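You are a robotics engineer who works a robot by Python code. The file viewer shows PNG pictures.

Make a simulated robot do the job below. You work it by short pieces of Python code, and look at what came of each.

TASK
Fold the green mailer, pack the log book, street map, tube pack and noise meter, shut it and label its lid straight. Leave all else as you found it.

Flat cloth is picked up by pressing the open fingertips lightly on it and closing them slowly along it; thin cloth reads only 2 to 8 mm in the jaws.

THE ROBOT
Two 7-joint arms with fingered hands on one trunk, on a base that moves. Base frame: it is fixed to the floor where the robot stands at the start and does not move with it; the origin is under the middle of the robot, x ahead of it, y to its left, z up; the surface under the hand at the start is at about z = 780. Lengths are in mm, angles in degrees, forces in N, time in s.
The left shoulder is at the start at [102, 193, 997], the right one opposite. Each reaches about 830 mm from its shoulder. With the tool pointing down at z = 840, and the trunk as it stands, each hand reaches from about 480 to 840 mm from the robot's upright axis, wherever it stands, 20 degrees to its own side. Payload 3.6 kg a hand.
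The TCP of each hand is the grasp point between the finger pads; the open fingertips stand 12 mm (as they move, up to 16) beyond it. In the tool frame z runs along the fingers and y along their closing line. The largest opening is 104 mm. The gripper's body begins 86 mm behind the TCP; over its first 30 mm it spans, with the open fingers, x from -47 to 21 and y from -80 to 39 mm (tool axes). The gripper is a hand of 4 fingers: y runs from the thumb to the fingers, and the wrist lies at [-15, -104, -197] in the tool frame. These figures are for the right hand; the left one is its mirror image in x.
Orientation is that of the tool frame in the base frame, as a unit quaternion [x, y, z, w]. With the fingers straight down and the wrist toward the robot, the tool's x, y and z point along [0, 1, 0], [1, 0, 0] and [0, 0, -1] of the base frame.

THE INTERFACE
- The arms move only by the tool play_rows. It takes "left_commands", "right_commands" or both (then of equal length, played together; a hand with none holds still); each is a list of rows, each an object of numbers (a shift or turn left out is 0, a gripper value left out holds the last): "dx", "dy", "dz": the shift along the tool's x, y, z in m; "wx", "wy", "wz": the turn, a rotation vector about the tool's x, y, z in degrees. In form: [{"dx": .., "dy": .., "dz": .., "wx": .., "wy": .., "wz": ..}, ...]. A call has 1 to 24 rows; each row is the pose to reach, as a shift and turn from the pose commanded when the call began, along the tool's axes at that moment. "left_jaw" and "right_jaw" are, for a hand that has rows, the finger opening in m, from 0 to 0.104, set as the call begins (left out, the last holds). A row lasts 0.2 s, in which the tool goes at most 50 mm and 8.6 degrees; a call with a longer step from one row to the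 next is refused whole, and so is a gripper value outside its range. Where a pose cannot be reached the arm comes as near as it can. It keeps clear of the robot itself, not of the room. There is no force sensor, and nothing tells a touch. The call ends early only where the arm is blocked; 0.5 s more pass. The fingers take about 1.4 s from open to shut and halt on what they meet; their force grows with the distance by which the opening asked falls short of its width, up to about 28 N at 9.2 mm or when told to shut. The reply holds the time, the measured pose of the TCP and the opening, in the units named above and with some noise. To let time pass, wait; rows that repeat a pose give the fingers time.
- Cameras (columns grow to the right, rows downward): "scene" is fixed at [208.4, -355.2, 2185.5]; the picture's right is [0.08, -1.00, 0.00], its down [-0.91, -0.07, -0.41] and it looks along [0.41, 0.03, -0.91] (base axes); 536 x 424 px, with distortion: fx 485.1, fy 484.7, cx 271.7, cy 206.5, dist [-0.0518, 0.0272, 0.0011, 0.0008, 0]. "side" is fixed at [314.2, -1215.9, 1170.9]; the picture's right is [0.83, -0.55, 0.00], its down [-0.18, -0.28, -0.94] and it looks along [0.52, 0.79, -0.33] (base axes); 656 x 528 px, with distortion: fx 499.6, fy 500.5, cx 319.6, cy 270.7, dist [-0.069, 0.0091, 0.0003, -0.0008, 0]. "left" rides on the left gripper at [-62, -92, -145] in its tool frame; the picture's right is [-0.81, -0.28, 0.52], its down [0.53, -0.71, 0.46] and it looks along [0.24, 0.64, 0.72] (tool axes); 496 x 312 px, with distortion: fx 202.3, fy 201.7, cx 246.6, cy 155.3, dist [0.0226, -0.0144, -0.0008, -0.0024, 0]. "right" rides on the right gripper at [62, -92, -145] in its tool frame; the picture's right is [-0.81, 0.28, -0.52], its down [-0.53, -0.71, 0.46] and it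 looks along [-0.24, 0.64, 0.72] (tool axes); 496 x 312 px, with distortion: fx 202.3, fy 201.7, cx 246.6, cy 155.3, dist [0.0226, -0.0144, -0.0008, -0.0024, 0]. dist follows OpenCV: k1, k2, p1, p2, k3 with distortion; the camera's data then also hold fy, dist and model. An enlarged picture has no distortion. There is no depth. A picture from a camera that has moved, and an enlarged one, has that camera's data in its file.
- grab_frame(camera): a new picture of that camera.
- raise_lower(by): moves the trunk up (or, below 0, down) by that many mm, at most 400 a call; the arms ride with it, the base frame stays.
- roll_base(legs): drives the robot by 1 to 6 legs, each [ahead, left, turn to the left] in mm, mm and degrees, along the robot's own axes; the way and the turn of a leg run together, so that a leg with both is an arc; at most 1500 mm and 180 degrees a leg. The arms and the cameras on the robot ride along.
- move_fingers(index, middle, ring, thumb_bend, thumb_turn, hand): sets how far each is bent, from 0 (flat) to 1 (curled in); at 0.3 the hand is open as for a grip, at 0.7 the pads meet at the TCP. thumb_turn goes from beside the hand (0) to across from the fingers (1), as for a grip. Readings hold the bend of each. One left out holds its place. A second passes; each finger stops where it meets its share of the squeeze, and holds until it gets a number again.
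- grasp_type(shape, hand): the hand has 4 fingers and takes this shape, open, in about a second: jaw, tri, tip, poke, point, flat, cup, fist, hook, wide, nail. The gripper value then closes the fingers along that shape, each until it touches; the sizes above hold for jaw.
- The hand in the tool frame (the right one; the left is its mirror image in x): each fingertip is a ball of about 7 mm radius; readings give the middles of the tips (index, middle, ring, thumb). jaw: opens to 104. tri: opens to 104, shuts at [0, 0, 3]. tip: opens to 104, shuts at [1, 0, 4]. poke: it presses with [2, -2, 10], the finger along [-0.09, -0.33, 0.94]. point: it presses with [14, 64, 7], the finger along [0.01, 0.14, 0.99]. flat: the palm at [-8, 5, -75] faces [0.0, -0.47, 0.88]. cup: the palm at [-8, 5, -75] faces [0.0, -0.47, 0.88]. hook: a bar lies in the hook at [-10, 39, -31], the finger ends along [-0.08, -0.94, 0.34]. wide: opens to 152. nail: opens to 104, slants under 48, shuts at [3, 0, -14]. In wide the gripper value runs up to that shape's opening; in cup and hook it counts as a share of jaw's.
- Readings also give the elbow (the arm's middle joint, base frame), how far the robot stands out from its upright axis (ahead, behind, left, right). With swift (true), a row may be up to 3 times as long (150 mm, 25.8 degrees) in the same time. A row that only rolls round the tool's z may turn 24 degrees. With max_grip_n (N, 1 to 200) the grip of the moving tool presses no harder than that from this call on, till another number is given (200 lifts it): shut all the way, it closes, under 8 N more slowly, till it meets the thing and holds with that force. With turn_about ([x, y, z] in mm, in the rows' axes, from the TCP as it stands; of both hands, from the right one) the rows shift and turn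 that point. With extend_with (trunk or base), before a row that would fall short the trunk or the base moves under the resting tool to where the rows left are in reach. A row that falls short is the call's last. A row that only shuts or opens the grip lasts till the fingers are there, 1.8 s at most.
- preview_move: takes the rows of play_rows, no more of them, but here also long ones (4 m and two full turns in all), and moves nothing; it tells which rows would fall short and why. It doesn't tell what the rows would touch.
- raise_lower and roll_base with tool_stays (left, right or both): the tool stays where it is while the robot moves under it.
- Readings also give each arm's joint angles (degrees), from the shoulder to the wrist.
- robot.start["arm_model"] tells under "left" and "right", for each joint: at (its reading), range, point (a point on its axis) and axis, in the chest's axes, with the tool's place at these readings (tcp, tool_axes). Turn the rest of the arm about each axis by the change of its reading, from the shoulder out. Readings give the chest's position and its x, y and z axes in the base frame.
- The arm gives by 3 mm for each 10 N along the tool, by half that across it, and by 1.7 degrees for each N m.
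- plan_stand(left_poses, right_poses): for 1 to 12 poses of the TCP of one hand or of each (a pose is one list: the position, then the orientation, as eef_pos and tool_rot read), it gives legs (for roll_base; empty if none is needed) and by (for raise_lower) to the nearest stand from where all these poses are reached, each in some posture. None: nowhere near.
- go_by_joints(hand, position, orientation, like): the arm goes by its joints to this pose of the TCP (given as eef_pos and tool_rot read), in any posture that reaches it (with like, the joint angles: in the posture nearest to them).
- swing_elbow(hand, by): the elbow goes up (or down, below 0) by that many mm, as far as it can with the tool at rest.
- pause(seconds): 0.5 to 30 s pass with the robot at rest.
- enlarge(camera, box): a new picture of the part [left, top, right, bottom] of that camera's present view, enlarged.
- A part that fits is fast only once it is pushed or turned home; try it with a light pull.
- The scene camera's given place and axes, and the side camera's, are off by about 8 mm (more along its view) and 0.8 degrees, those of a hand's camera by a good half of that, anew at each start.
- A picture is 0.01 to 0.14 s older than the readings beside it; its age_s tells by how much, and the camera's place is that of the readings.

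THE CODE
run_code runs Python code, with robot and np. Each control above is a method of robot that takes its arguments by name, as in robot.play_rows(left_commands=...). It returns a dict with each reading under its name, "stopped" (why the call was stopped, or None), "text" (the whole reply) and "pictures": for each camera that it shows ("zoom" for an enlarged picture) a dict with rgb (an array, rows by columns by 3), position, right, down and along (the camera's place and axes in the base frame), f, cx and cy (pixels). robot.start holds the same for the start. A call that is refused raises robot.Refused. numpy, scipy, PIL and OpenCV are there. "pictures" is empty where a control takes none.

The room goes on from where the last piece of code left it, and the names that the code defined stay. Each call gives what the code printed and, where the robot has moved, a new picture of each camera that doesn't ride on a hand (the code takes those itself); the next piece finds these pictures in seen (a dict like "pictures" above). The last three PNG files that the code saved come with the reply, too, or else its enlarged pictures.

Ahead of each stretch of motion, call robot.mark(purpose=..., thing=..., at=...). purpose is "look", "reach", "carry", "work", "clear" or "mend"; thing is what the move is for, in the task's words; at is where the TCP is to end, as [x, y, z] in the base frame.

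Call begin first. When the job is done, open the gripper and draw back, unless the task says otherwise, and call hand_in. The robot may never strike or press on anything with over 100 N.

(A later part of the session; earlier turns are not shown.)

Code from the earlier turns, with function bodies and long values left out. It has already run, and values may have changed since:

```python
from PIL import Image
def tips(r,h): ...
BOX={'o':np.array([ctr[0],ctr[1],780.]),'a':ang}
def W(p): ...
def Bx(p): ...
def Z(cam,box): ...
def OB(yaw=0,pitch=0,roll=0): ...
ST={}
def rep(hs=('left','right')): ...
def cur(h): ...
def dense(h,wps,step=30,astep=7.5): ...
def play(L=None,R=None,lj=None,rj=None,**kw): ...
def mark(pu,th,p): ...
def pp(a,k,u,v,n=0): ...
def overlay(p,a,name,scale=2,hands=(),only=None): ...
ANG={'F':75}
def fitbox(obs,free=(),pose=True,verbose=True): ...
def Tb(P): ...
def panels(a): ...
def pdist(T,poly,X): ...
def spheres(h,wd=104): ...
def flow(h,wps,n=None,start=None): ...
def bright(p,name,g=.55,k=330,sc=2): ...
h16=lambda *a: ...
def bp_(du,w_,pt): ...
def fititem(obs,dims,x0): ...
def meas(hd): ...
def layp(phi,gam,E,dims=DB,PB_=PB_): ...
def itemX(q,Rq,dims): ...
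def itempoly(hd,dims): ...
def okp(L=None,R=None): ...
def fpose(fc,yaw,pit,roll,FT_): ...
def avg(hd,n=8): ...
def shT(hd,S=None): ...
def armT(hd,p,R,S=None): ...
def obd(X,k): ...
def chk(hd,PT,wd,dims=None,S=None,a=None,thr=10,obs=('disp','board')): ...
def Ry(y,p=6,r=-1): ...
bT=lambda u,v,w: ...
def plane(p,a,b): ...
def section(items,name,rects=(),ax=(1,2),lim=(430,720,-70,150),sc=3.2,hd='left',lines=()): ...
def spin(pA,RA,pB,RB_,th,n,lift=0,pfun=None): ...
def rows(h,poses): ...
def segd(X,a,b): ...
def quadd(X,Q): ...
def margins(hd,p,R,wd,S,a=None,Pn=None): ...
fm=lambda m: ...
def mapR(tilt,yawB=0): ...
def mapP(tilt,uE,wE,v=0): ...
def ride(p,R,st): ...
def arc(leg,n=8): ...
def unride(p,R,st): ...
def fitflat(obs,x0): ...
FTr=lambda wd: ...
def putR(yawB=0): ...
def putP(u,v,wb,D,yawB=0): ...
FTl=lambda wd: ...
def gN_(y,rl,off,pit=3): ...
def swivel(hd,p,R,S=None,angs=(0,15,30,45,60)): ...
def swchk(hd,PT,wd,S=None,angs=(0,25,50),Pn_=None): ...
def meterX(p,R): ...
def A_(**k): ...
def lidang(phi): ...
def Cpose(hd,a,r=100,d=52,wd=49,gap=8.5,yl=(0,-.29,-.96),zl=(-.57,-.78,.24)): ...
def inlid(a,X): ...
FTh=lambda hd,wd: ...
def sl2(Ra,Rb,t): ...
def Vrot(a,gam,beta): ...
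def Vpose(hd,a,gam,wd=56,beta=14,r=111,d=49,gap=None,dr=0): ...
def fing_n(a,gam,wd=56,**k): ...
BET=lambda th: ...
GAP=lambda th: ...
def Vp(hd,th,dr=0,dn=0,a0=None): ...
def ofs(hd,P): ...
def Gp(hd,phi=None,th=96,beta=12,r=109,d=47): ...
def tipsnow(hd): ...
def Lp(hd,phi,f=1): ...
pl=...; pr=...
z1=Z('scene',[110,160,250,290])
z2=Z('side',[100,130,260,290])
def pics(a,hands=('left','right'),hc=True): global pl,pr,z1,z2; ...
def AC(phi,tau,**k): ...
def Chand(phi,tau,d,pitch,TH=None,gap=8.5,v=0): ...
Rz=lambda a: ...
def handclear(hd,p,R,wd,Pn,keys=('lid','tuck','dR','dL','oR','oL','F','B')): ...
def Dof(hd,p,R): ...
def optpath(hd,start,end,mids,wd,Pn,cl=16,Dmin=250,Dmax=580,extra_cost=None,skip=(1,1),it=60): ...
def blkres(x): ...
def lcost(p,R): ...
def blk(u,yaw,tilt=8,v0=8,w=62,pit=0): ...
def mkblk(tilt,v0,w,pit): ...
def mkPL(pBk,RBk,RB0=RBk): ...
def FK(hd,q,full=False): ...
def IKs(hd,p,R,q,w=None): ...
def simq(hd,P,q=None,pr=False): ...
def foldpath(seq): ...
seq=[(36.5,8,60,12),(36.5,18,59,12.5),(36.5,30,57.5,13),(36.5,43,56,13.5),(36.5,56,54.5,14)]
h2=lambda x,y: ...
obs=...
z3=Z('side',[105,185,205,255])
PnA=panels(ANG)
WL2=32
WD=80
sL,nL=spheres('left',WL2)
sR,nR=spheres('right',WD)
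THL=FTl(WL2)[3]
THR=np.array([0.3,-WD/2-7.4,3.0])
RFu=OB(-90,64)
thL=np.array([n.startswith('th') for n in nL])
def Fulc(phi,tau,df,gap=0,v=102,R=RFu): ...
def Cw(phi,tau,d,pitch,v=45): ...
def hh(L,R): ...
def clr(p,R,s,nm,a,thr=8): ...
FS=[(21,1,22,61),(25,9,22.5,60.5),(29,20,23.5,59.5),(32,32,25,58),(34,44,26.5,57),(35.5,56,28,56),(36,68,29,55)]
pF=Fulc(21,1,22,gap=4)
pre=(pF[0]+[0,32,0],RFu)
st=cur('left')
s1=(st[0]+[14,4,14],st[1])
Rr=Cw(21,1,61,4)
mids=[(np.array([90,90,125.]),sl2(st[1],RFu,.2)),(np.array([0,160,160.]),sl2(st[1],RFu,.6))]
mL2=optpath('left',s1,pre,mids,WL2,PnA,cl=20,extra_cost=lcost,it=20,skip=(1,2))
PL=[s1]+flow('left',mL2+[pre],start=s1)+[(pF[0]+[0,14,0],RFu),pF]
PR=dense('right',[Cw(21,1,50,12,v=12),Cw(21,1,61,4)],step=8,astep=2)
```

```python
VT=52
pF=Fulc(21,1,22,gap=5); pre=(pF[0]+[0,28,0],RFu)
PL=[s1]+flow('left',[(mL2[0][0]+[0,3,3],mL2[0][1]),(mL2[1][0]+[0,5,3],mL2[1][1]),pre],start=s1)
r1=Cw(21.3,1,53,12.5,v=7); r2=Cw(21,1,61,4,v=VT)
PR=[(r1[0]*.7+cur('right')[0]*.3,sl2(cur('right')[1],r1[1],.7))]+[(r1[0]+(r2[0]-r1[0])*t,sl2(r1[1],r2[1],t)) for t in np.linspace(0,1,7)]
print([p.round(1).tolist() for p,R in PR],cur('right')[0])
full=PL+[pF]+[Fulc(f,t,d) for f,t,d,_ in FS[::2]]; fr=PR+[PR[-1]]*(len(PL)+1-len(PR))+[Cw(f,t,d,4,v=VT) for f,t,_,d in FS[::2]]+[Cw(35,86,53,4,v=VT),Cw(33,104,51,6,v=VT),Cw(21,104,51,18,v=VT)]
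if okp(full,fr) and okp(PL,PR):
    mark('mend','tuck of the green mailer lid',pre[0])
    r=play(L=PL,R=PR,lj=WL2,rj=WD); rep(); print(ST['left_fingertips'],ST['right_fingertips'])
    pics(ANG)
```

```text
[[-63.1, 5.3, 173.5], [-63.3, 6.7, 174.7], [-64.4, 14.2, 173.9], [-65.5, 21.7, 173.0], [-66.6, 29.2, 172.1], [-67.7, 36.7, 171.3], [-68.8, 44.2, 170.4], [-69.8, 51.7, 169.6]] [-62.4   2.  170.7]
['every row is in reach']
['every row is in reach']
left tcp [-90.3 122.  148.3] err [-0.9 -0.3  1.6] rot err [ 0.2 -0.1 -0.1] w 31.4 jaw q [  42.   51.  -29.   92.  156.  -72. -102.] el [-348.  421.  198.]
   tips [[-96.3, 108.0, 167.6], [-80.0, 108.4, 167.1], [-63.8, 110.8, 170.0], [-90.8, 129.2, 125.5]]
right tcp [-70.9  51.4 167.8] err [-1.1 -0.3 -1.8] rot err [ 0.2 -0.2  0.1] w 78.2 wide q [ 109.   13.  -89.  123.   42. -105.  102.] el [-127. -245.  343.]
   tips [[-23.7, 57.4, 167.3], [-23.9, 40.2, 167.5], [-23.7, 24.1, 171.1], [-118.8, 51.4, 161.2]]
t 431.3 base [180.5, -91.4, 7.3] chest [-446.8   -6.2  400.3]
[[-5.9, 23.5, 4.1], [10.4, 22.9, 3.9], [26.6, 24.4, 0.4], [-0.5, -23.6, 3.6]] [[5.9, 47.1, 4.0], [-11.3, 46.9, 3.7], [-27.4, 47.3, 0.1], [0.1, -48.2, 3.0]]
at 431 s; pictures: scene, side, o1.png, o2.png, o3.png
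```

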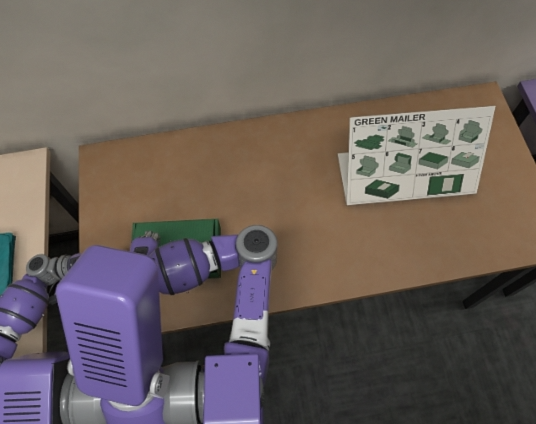

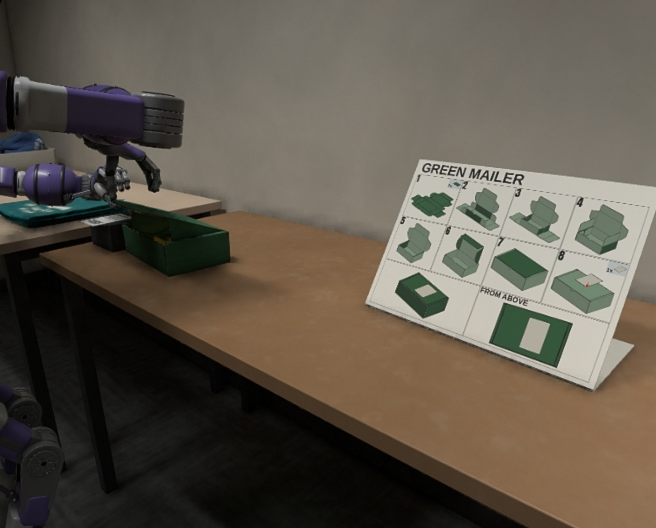

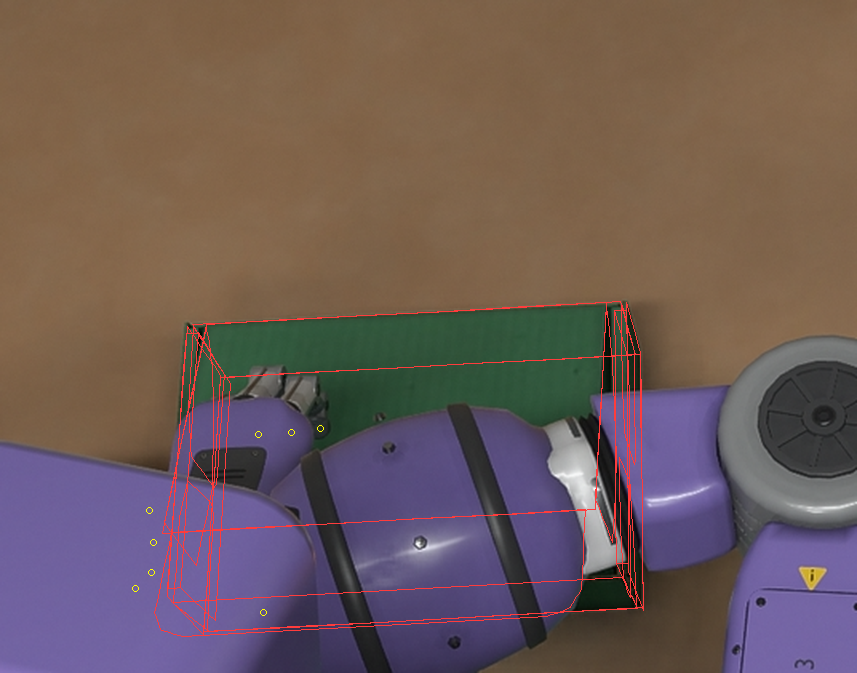

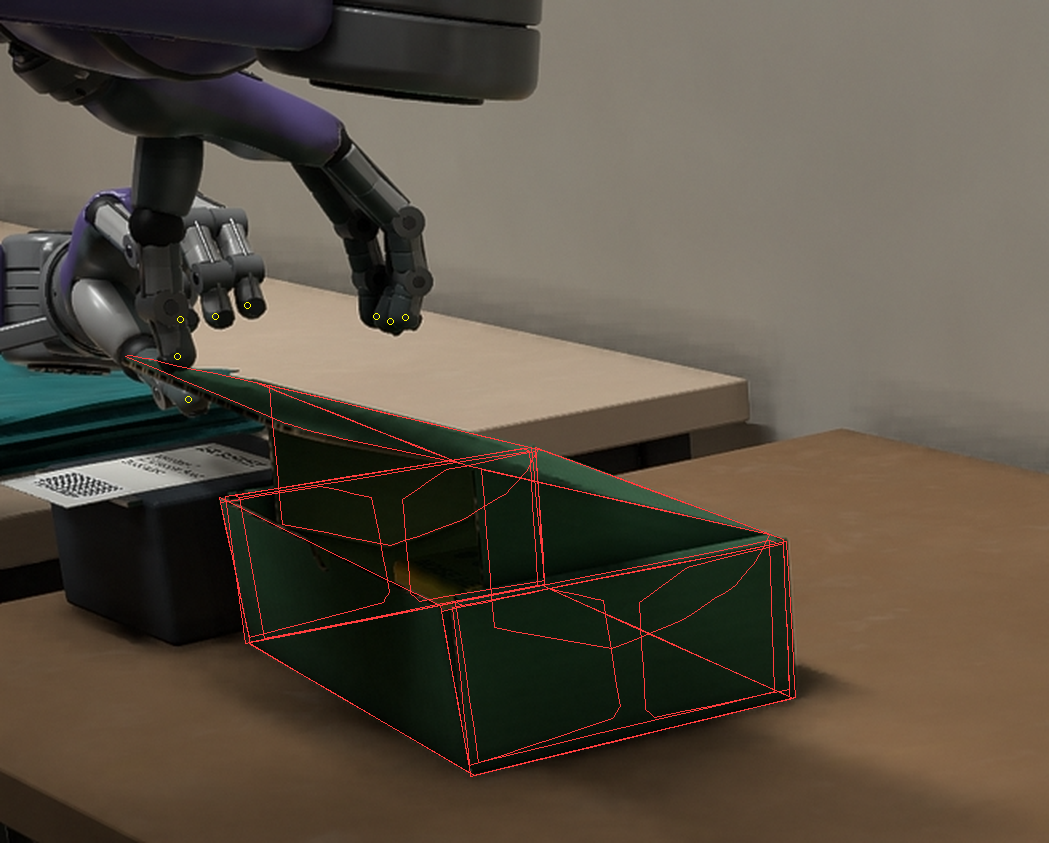

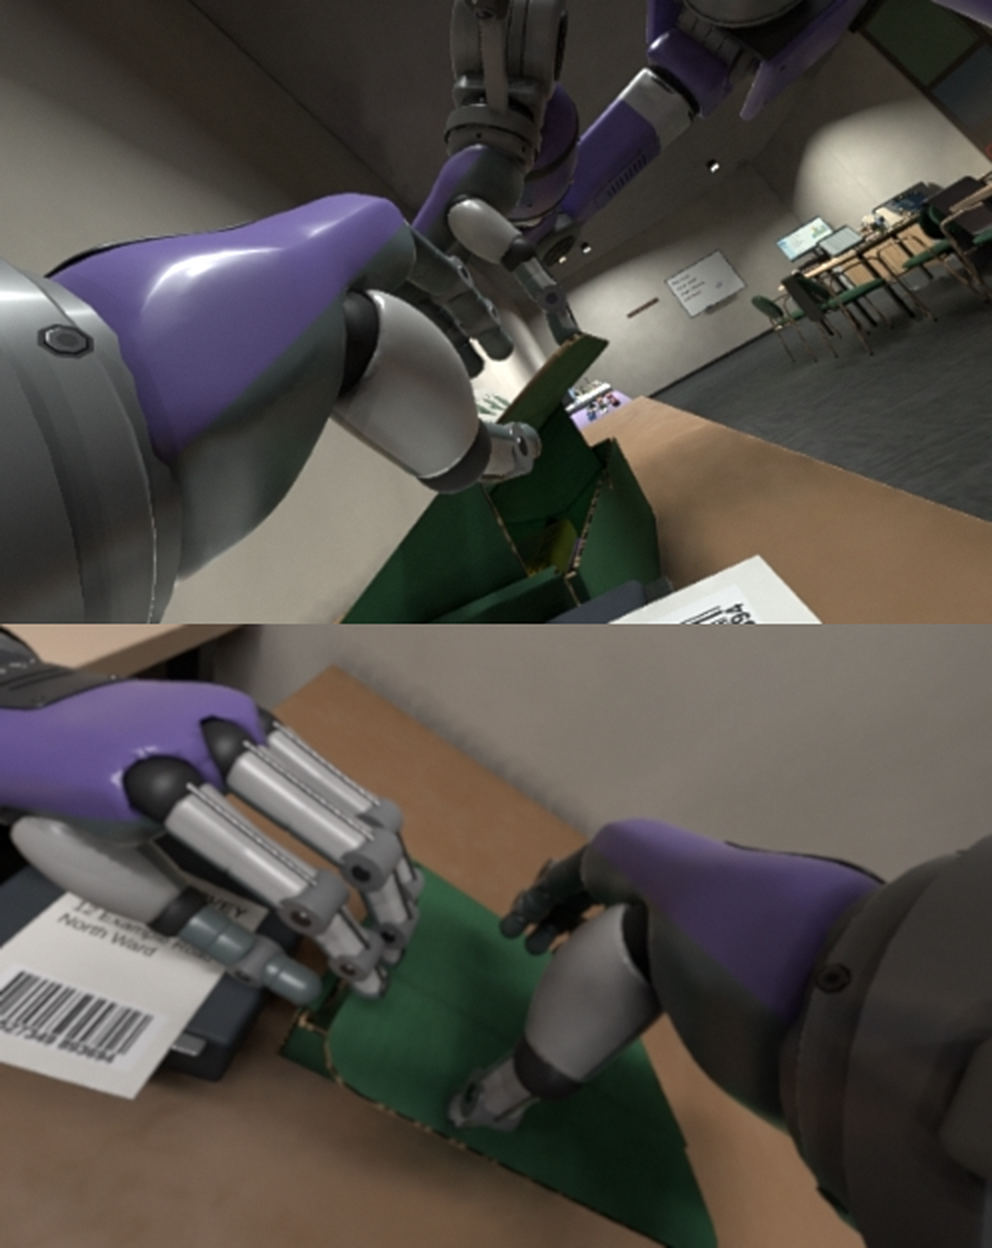

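```python
pLab3=pr
oL_=np.array([.9,.3,-1.6]); oR_=np.array([1.2,.3,1.6])
FL=lambda *a,**k:(lambda x:(x[0]+oL_,x[1]))(Fulc(*a,**k)); CR=lambda *a,**k:(lambda x:(x[0]+oR_,x[1]))(Cw(*a,v=VT,**k))
PL=[FL(21,1,22,gap=4,v=116),FL(21,1,22,gap=3,v=104),FL(21.3,1,22)]; PR=[CR(21,1,60.5,4)]*2+[CR(21.3,1,60.5,4)]
for phi,tau,df,dT in[(24,6,22.3,60.3),(27,13,23,60),(30,22,23.7,59.3),(32.5,33,25,58),(34.5,45,26.5,57)]:
    PL.append(FL(phi,tau,df)); PR.append(CR(phi,tau,dT,4))
if okp(PL,PR):
    mark('work','tuck of the green mailer lid',PR[-1][0])
    r=play(L=PL,R=PR); rep(); print(ST['left_fingertips'],ST['right_fingertips'])
    a=AC(34.5,45); pics(a); overlay(pl,a,'o1.png',scale=2.4,only=('lid','tuck','F','dL'),hands=('left','right'))
```

```text
['every row is in reach']
left tcp [-70.5  93.  166. ] err [-1.4 -1.6 -3.2] rot err [ 0.1 -0.  -0.1] w 34.4 jaw q [ 43.  42. -21.  93. 145. -72. -91.] el [-337.  389.  169.]
   tips [[-76.5, 79.0, 185.3], [-60.2, 79.4, 184.9], [-44.0, 81.9, 187.8], [-71.1, 103.2, 138.8]]
right tcp [-55.5  52.5 172.8] err [0.2 0.5 1.5] rot err [0.3 0.2 0.1] w 81.4 wide q [ 112.   14.  -91.  120.   44. -101.  102.] el [-123. -248.  360.]
   tips [[-8.3, 58.5, 172.0], [-8.5, 41.3, 172.2], [-8.3, 25.2, 175.7], [-103.1, 53.5, 164.3]]
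t 433.4 base [180.6, -91.4, 7.3] chest [-446.7   -6.   400.5]
[[-5.9, 23.5, 4.1], [10.4, 22.9, 3.9], [26.6, 24.4, 0.4], [-0.6, -28.9, 2.8]] [[5.9, 47.1, 4.0], [-11.3, 46.9, 3.7], [-27.4, 47.3, 0.1], [1.0, -48.0, 5.3]]
at 433 s; pictures: scene, side, o2.png, o3.png, o1.png
```

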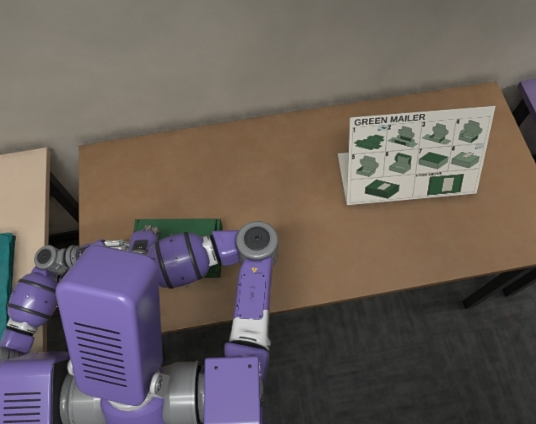

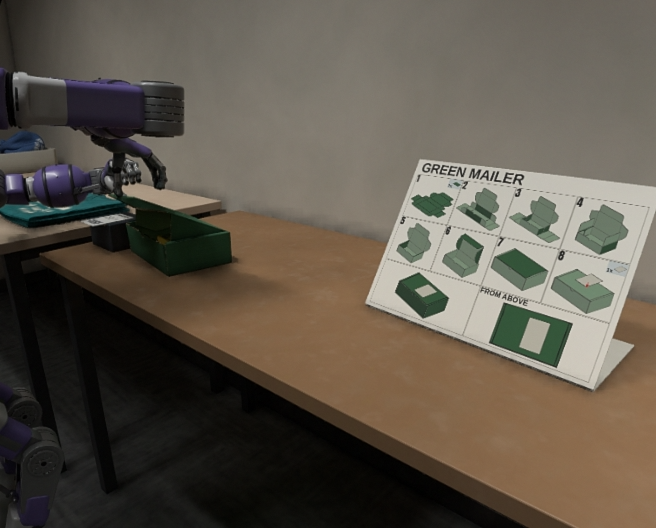

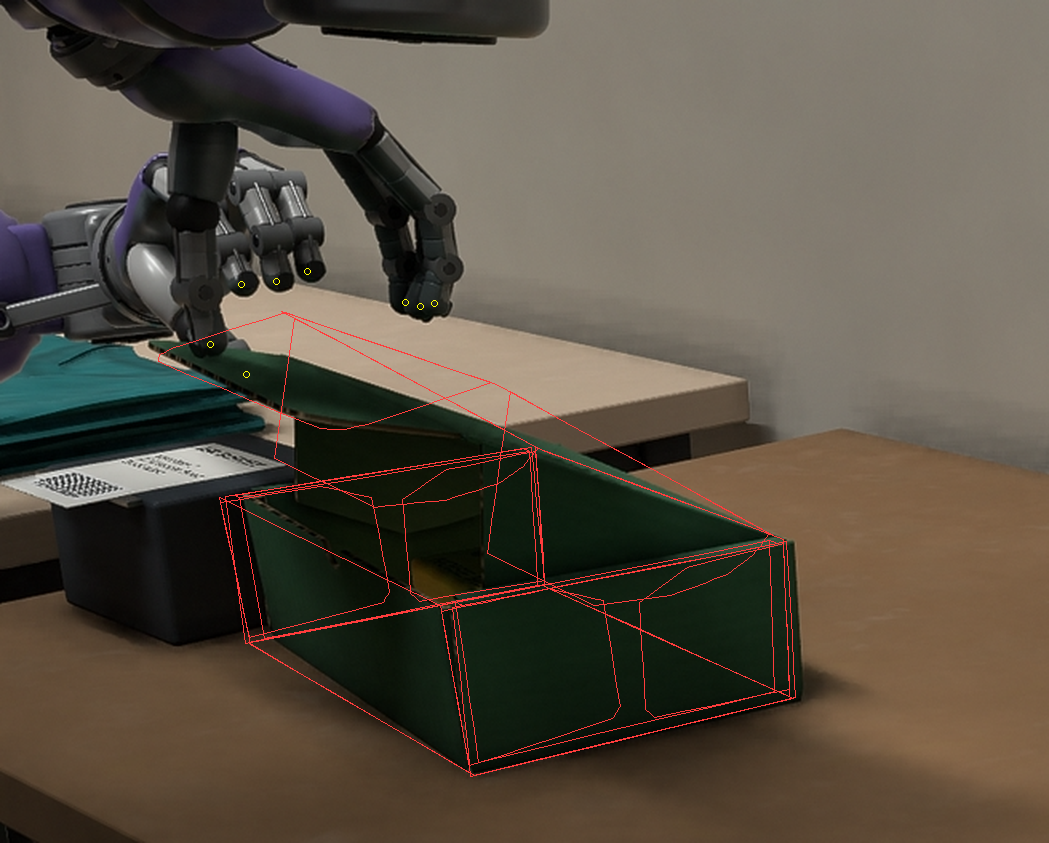

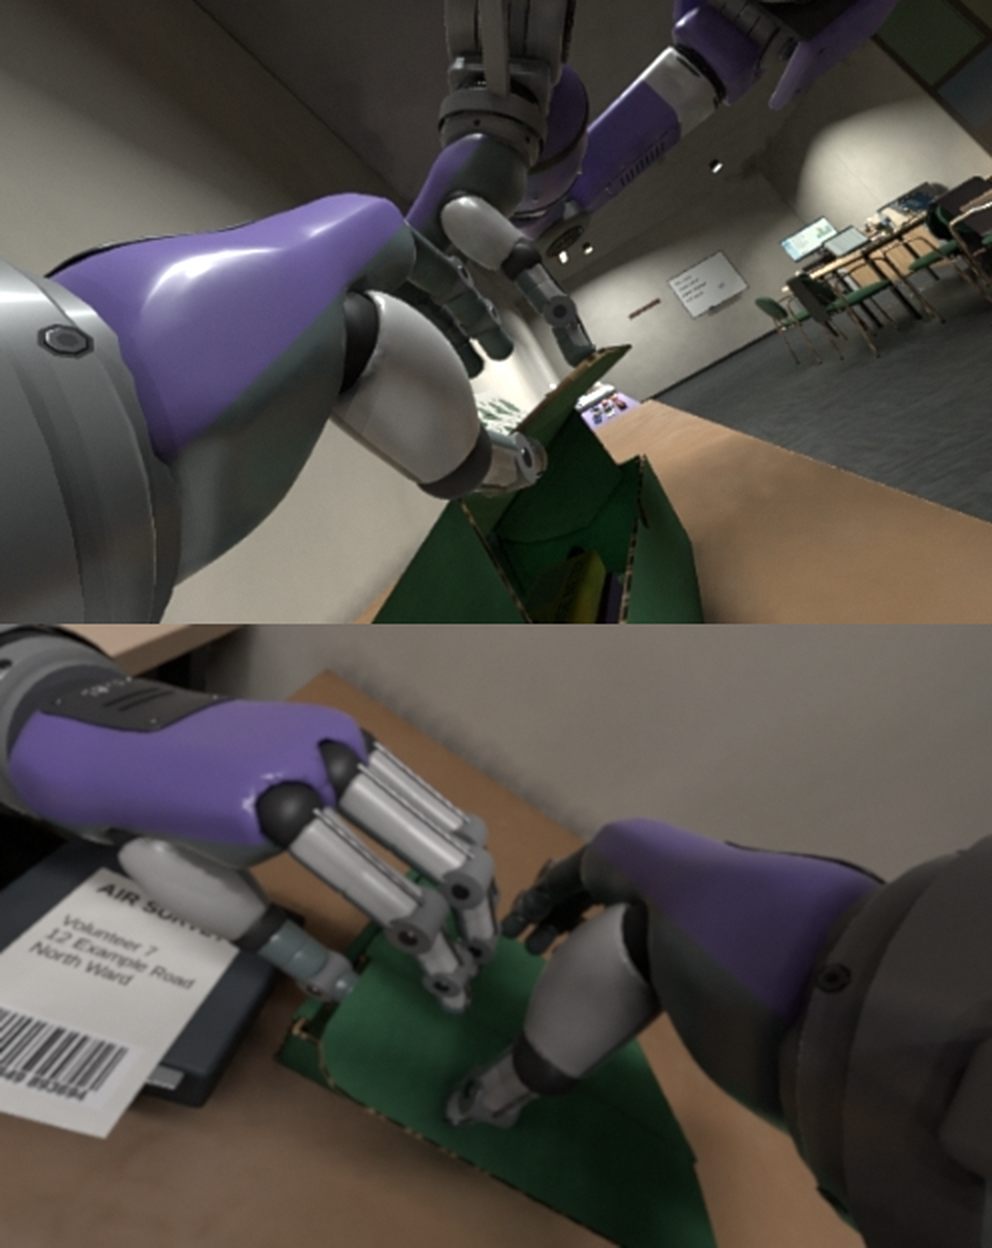

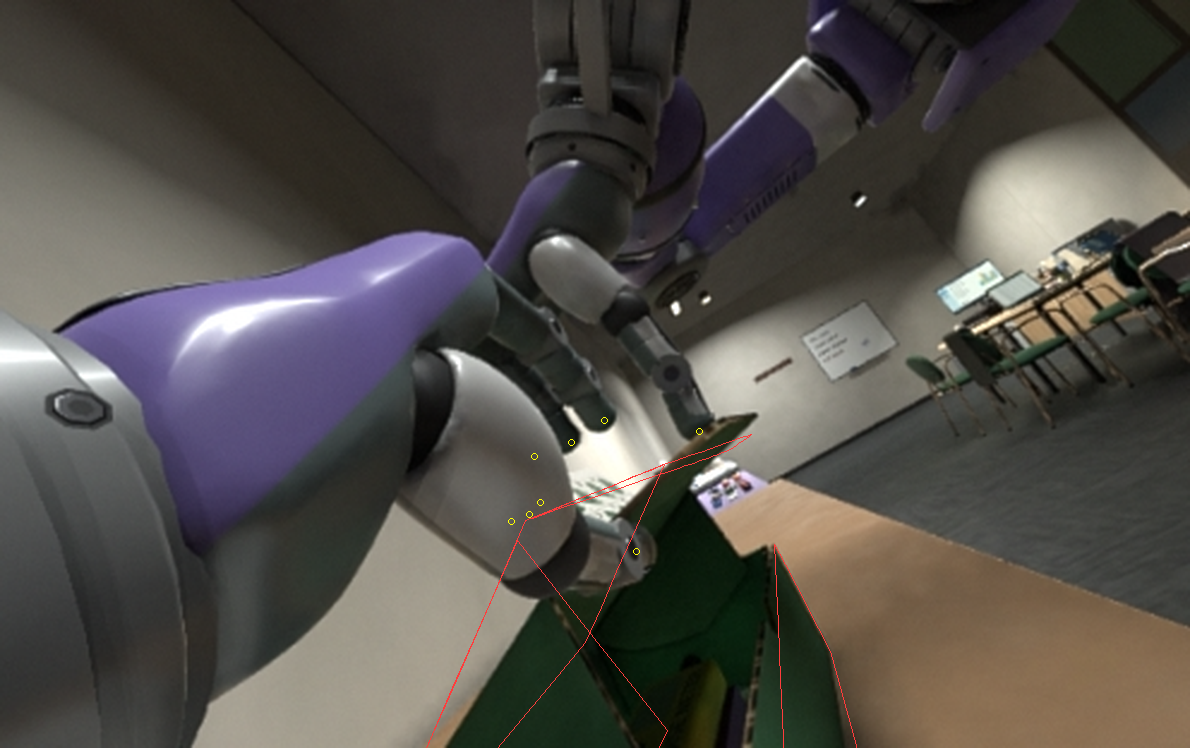

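```python
z3=Z('side',[105,180,240,285]); 
def sv_(p,name,s=1.8,g=1.0):
    im=np.clip(255*(p['rgb']/255.)**g,0,255).astype(np.uint8); Image.fromarray(im).resize((int(im.shape[1]*s),int(im.shape[0]*s)),Image.LANCZOS).save(name)
sv_(z3,'o1.png',2,.6); sv_(z1,'o2.png',2,.7); z4=Z('left',[190,130,390,312]); sv_(z4,'o3.png',2.4,.6); print(z3['rgb'].shape,z4['rgb'].shape)
```

```text
(527, 656, 3) (312, 496, 3)
at 433 s; pictures: o1.png, o2.png, o3.png
```

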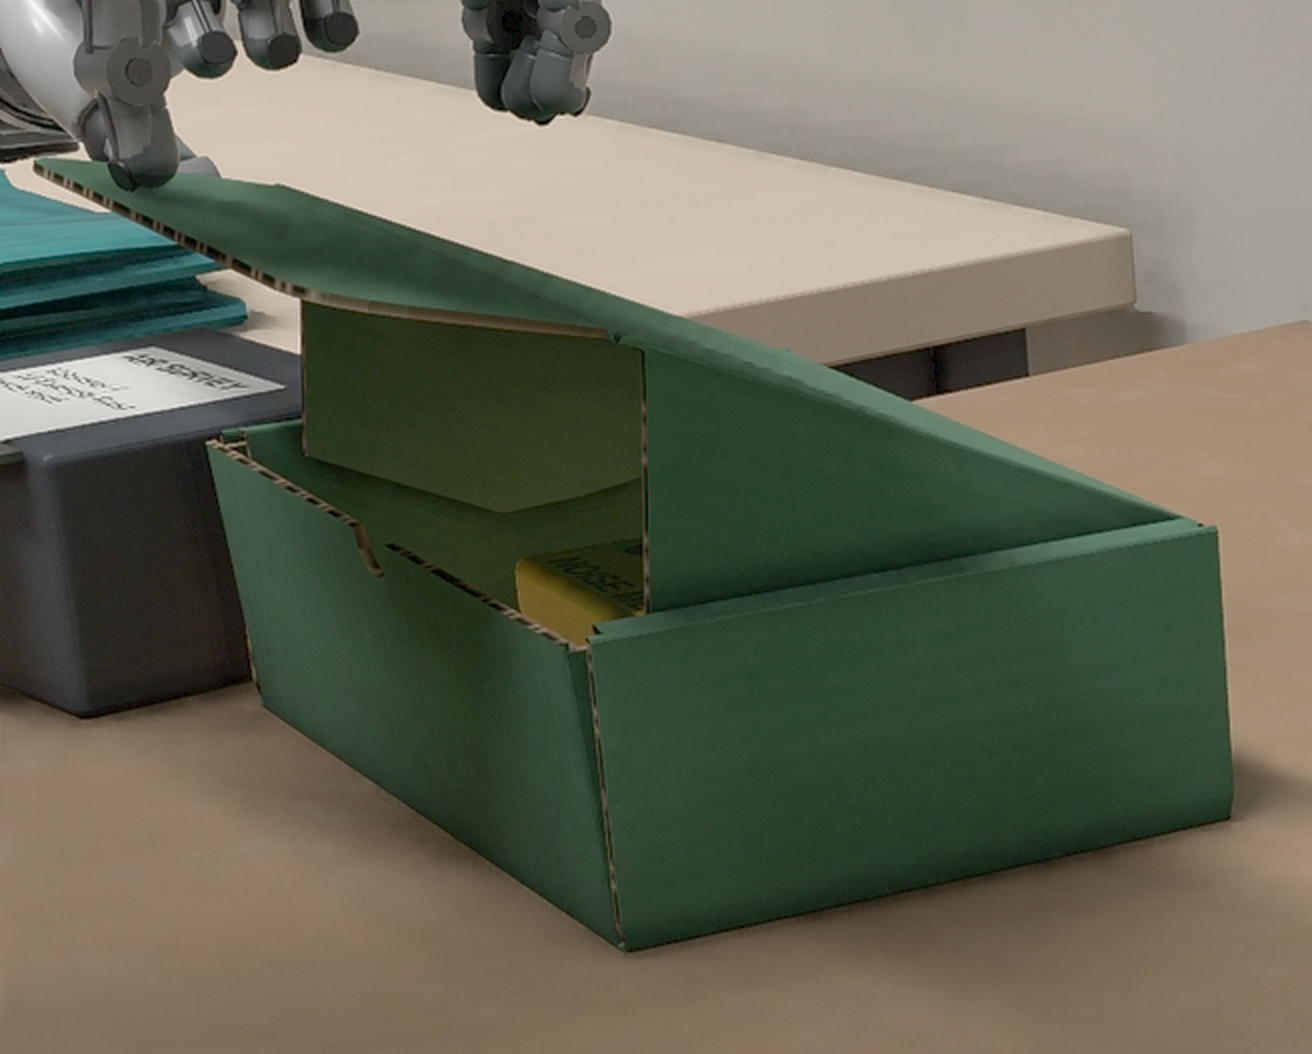

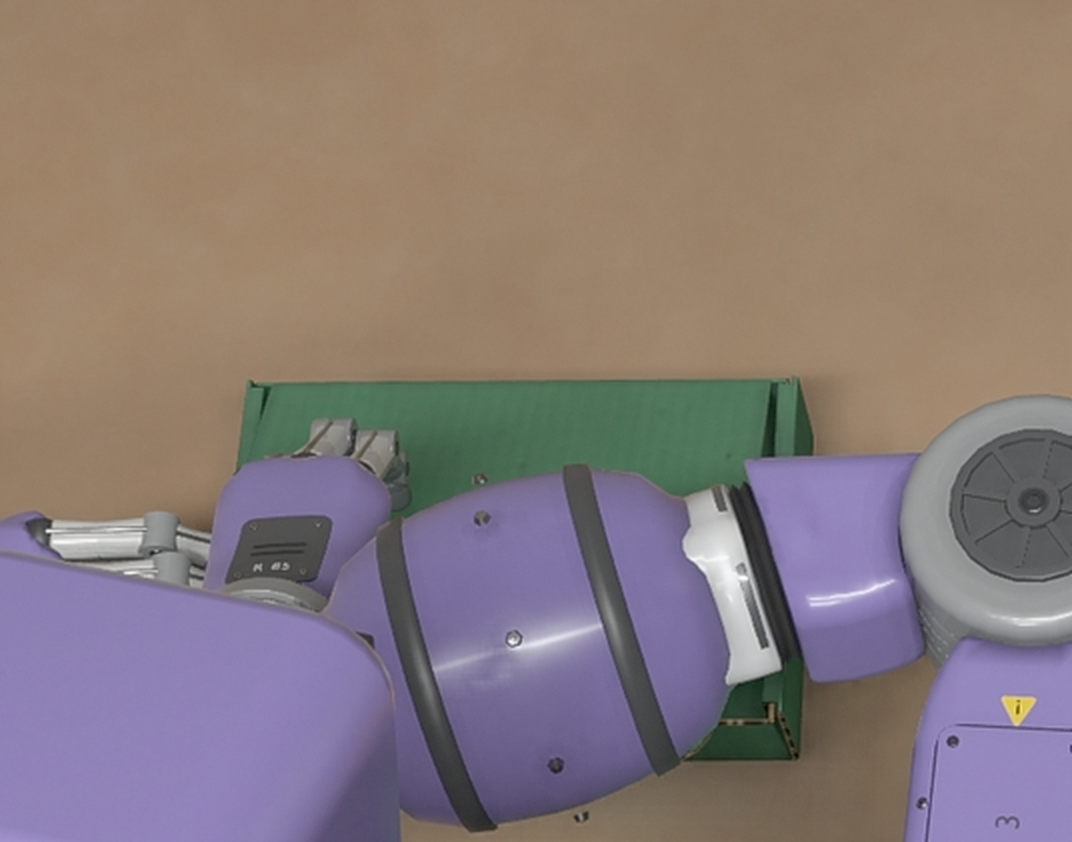

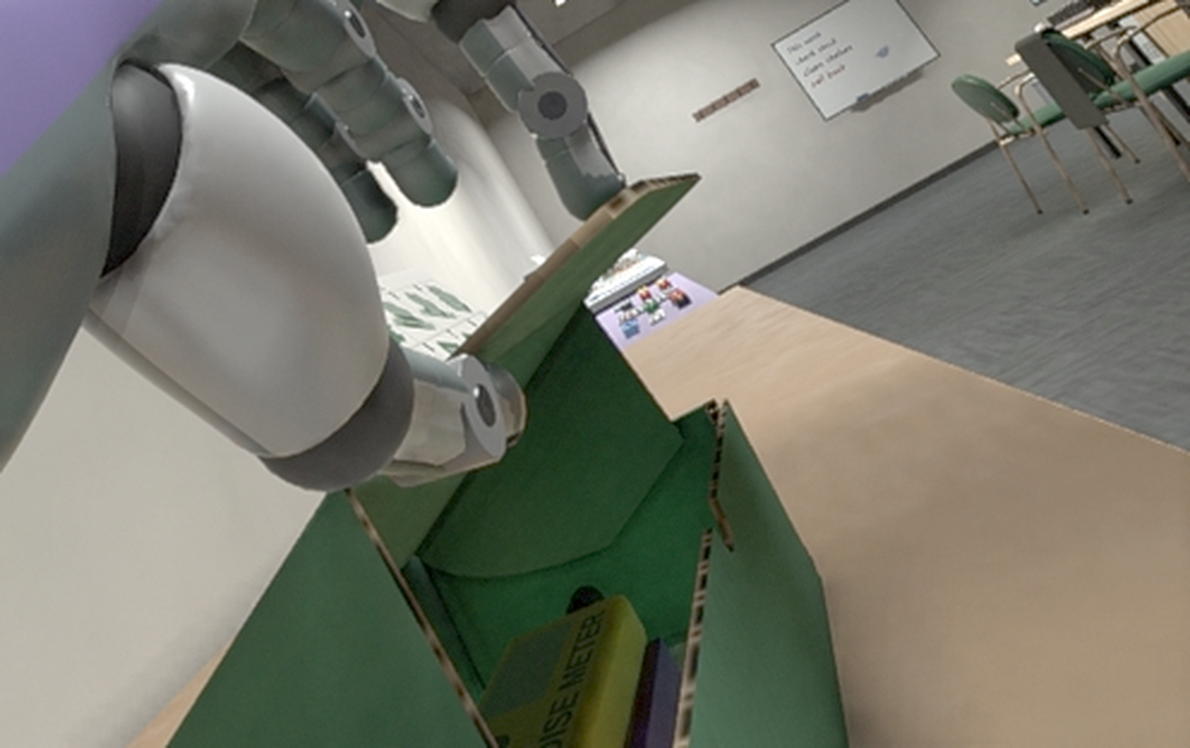

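```python
B_prev=dict(BOX); A_prev=dict(ANG)
obs=[(z3,h2(626,950),'oR',-80.5,-126.5,-1.5),(z3,h2(1232,818),'oR',80.5,-126.5,-1.5),(z3,h2(1217,528),'oR',80.5,-201.5,-1.5),(z3,h2(589,642),'oR',-80.5,-201.5,-1.5),
(z3,h2(207,441),'F',-155,123.3,-1.5),(z3,h2(262,706),'F',-79,123.3,-1.5),(z3,h2(618,338),'lid',309,-115,0),(z3,h2(283,184),'lid',309,115,-1.5),(z3,h2(35,163),'tuck',376,100,-1.5),(z3,h2(305,293),'tuck',378,-93,0),
(z1,h2(248,382),'oL',80.5,201.5,-1.5),(z1,h2(797,378),'oR',80.5,-201.5,-1.5),(pr,h2(693,1160-624),'lid',309,-115,-1.5),(pr,h2(361,972-624),'lid',309,115,-1.5)]
fitbox(obs,free=('lid','tuck','rx','ry','dz')); print('phi',180-ANG['B']-ANG['lid'],'tau',ANG['tuck'])
def intuck(a,X): T=panels(a)['tuck'][0]; return (np.linalg.inv(T)@np.c_[X,np.ones(len(X))].T).T[:,:3]-[309,0,0]
tl=Bx(tipsnow('left')); tr=Bx(tipsnow('right')); print(tl[3],tr[3],intuck(ANG,np.array([tl[3],tr[3]])).round(1))
print(ST['left_bend'],ST['right_bend'])
overlay(z3,ANG,'o1.png',scale=2,hands=('left','right'),only=('lid','tuck','F','oR','dR','dL')); overlay(z4,ANG,'o2.png',scale=2.4,hands=('left','right'),only=('lid','tuck','F','dR','dL'))
```

```text
box in table frame [132.7 219.9   0. ] yaw -9.61 {'F': 85.9, 'tilt': 0.0, 'B': 88.4, 'lid': 67.9, 'oL': 90.0, 'eBL': 90.0, 'rx': -0.3, 'ry': 0.0, 'dz': 0.6, 'eBR': 90.0, 'oR': 90.0, 'eFR': 92.0, 'eFL': 90.0, 'iR': 180.0, 'sR': 90.0, 'iL': 180.0, 'sL': 90.0, 'dR': 89.0, 'dL': 89.0, 'tuck': 7.7} res mm [ 0.3  0.3  1.4 -0.7  0.6 -0.1  1.1 -0.1 -2.1 -0.4 -1.5  0.7  2.2  3.  -1.1  3.6 -0.4 -0.  -3.1 -0.5 -0.6  1.2  1.4 -1.   1.5  1.4  1.4 -7.7]
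phi 23.687260978551237 tau 7.653830989725126
[-79.8 104.3 142. ] [-112.9   51.2  163. ] [[ 19.4 103.5   2.8]
 [ 57.   50.2  -8. ]]
[0.58, 0.58, 0.57, 0.55, 1.0] [0.39, 0.4, 0.4, 0.38, 0.98]
at 433 s; pictures: scene, side, o1.png, o2.png
```

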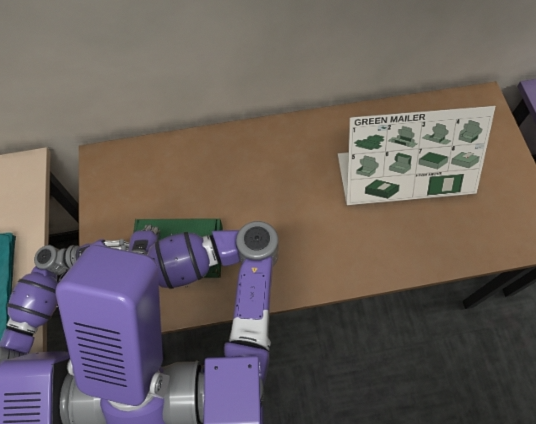

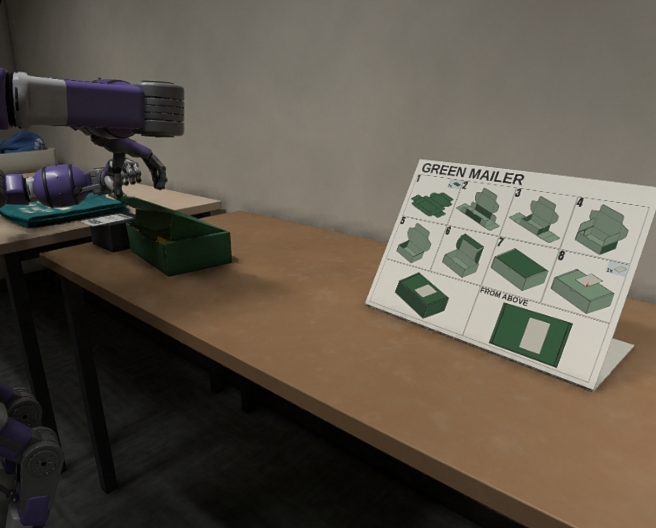

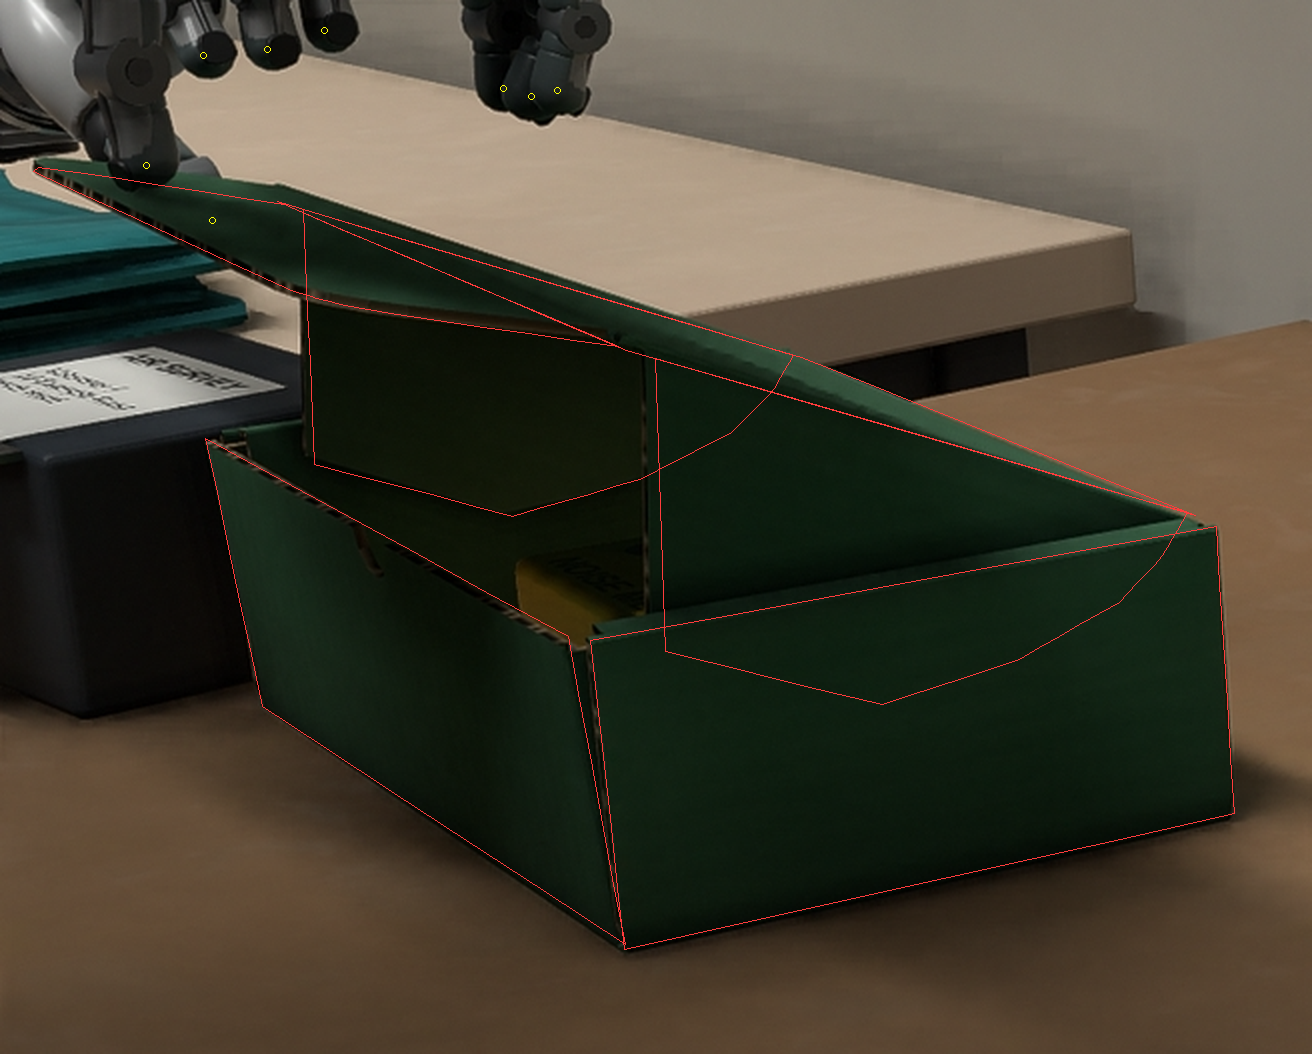

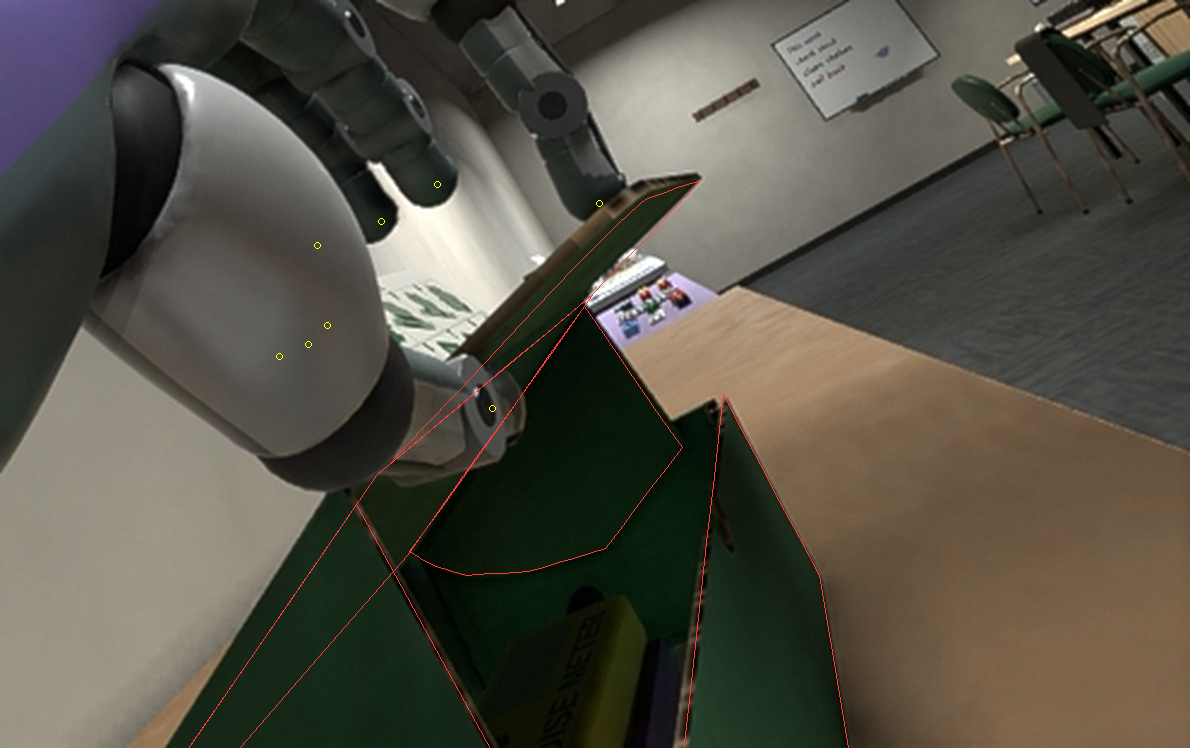

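```python
ANG.update(rx=0,ry=0,dz=0,lid=lidang(24.8),tuck=12)
pl_,Rl_=cur('left'); pr_,Rr_=cur('right')
print('cmd thumbs in tuck',intuck(ANG,np.array([pl_+Rl_.apply(THL),pr_+Rr_.apply(THR)])).round(1), 'act',intuck(ANG,np.array([tl[3],tr[3]])).round(1))
RFu=Rl_; RRz=Rz(0)
def FL(phi,tau,df,dl=0,v=102.5,gap=0):
    p,R=Fulc(phi,tau,df,gap=gap,v=v,R=RFu); en=panels(AC(phi,tau))['tuck'][0][:3,2]; return p+np.array([.9,.3,0])-en*dl,R
def CR(phi,tau,d,pitch,dl=0,v=66):
    p,R=Cw(phi,tau,d,pitch,v=v); en=panels(AC(phi,tau))['tuck'][0][:3,2]; return p+oR_+en*dl,R
PL=[FL(26,7,20,3),FL(28,3,20,1),FL(32,3,20,1),FL(36,3,20,1),FL(40,3,20,1)]
PR=[CR(26,7,58,4,-1,51),CR(28,3,59,4,-3,54),CR(32,3,61,4,-3,60),CR(36,3,62,4,-3,64),CR(40,3,62.5,4,-2,66)]
print(pl_.round(1),[p.round(1).tolist() for p,R in PL]); print(pr_.round(1),[p.round(1).tolist() for p,R in PR])
print([hh(a,b) for a,b in zip(PL,PR)])
F2=[(40,3,20,62.5,4,3,1.5),(40,13,21,61.5,4,6.5,2.5),(39.7,24,22.3,60.5,4.5,7.5,3),(39.4,35,23.7,59.5,5,8,3),(39,46,25,58.5,6,8.5,3),(38.5,57,26.5,57.5,7,9,3),(38,68,28,56.5,8,9,3)]
for f,t,df,dT,pt,a1,a2 in F2:
    L=FL(f,t,df,a1); R=CR(f,t,dT,pt,a2); a=AC(f,t); print(f,t,hh(L,R),clr(*FL(f,t,df),sL,nL,a,9),'|',clr(*R,sR,nR,a,6))
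g=okp(PL+[FL(f,t,df,a1) for f,t,df,dT,pt,a1,a2 in F2],PR+[CR(f,t,dT,pt,a2) for f,t,df,dT,pt,a1,a2 in F2])
if g:
    mark('work','lid of the green mailer',PL[-1][0])
    r=play(L=PL,R=PR); rep(); print(ST['left_fingertips'],ST['right_fingertips'])
    a=AC(40,3); pics(a); overlay(pl,a,'o1.png',scale=2.4,only=('lid','tuck','F','dL'),hands=('left','right'))
```

```text
cmd thumbs in tuck [[ 21.1 102.3   0. ]
 [ 55.7  50.8 -10.9]] act [[ 20.1 104.3   4.5]
 [ 57.   51.2  -8.6]]
[-79.3  94.6 169.2] [[-78.1, 95.2, 165.9], [-76.5, 95.2, 171.3], [-71.0, 95.2, 182.3], [-64.8, 95.2, 192.9], [-57.9, 95.2, 203.0]]
[-64.1  52.6 171.3] [[-60.6, 51.0, 182.6], [-54.9, 54.0, 194.8], [-48.5, 60.0, 208.3], [-40.3, 64.0, 221.0], [-31.4, 66.0, 232.0]]
['ix0/th0:23', 'ix0/th0:19', 'ix0/th0:14', 'ix0/th0:10', 'ix0/th0:7']
40 3 ix0/th0:9 tuck/th:-0.4 | tuck/th:2.2
40 13 ix0/th0:13 tuck/th:-0.3 | tuck/th:1.3
39.7 24 ix0/th1:15 tuck/th:-0.1 | tuck/th:0.7
39.4 35 rg1/ix2:13 tuck/th:0.0 | tuck/th:0.1
39 46 rg0/ix2:10 tuck/th:0.2 | tuck/th:-0.6
38.5 57 rg1/ix2:8 tuck/th:0.4 | tuck/th:-1.4
38 68 rg0/ix2:7 tuck/th:0.5 dL/th:7.2 | tuck/th:-1.9
['every row is in reach']
left tcp [-57.   94.2 203.3] err [ 0.9 -1.   0.3] rot err [ 0.1  0.1 -0.2] w 31.2 jaw q [ 49.  42. -22.  92. 145. -71. -86.] el [-334.  375.  180.]
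   tips [[-62.3, 79.9, 222.6], [-46.1, 81.0, 222.1], [-30.0, 84.1, 225.0], [-58.0, 100.8, 182.6]]
right tcp [-32.6  65.6 231.1] err [-1.2 -0.4 -0.9] rot err [0.1 0.2 0. ] w 79.3 wide q [ 121.   11.  -88.  112.   54. -100.   99.] el [-116. -235.  411.]
   tips [[14.7, 71.6, 230.3], [14.5, 54.4, 230.5], [14.6, 38.2, 234.1], [-80.8, 65.6, 224.6]]
t 434.9 base [180.5, -91.5, 7.3] chest [-452.2  -23.3  402.3]
[[-5.9, 23.5, 4.1], [10.4, 22.9, 3.9], [26.6, 24.4, 0.4], [-0.7, -21.5, 3.1]] [[5.9, 47.1, 4.0], [-11.3, 46.9, 3.7], [-27.4, 47.3, 0.1], [-0.1, -48.5, 3.3]]
at 435 s; pictures: scene, side, o2.png, o3.png, o1.png
```

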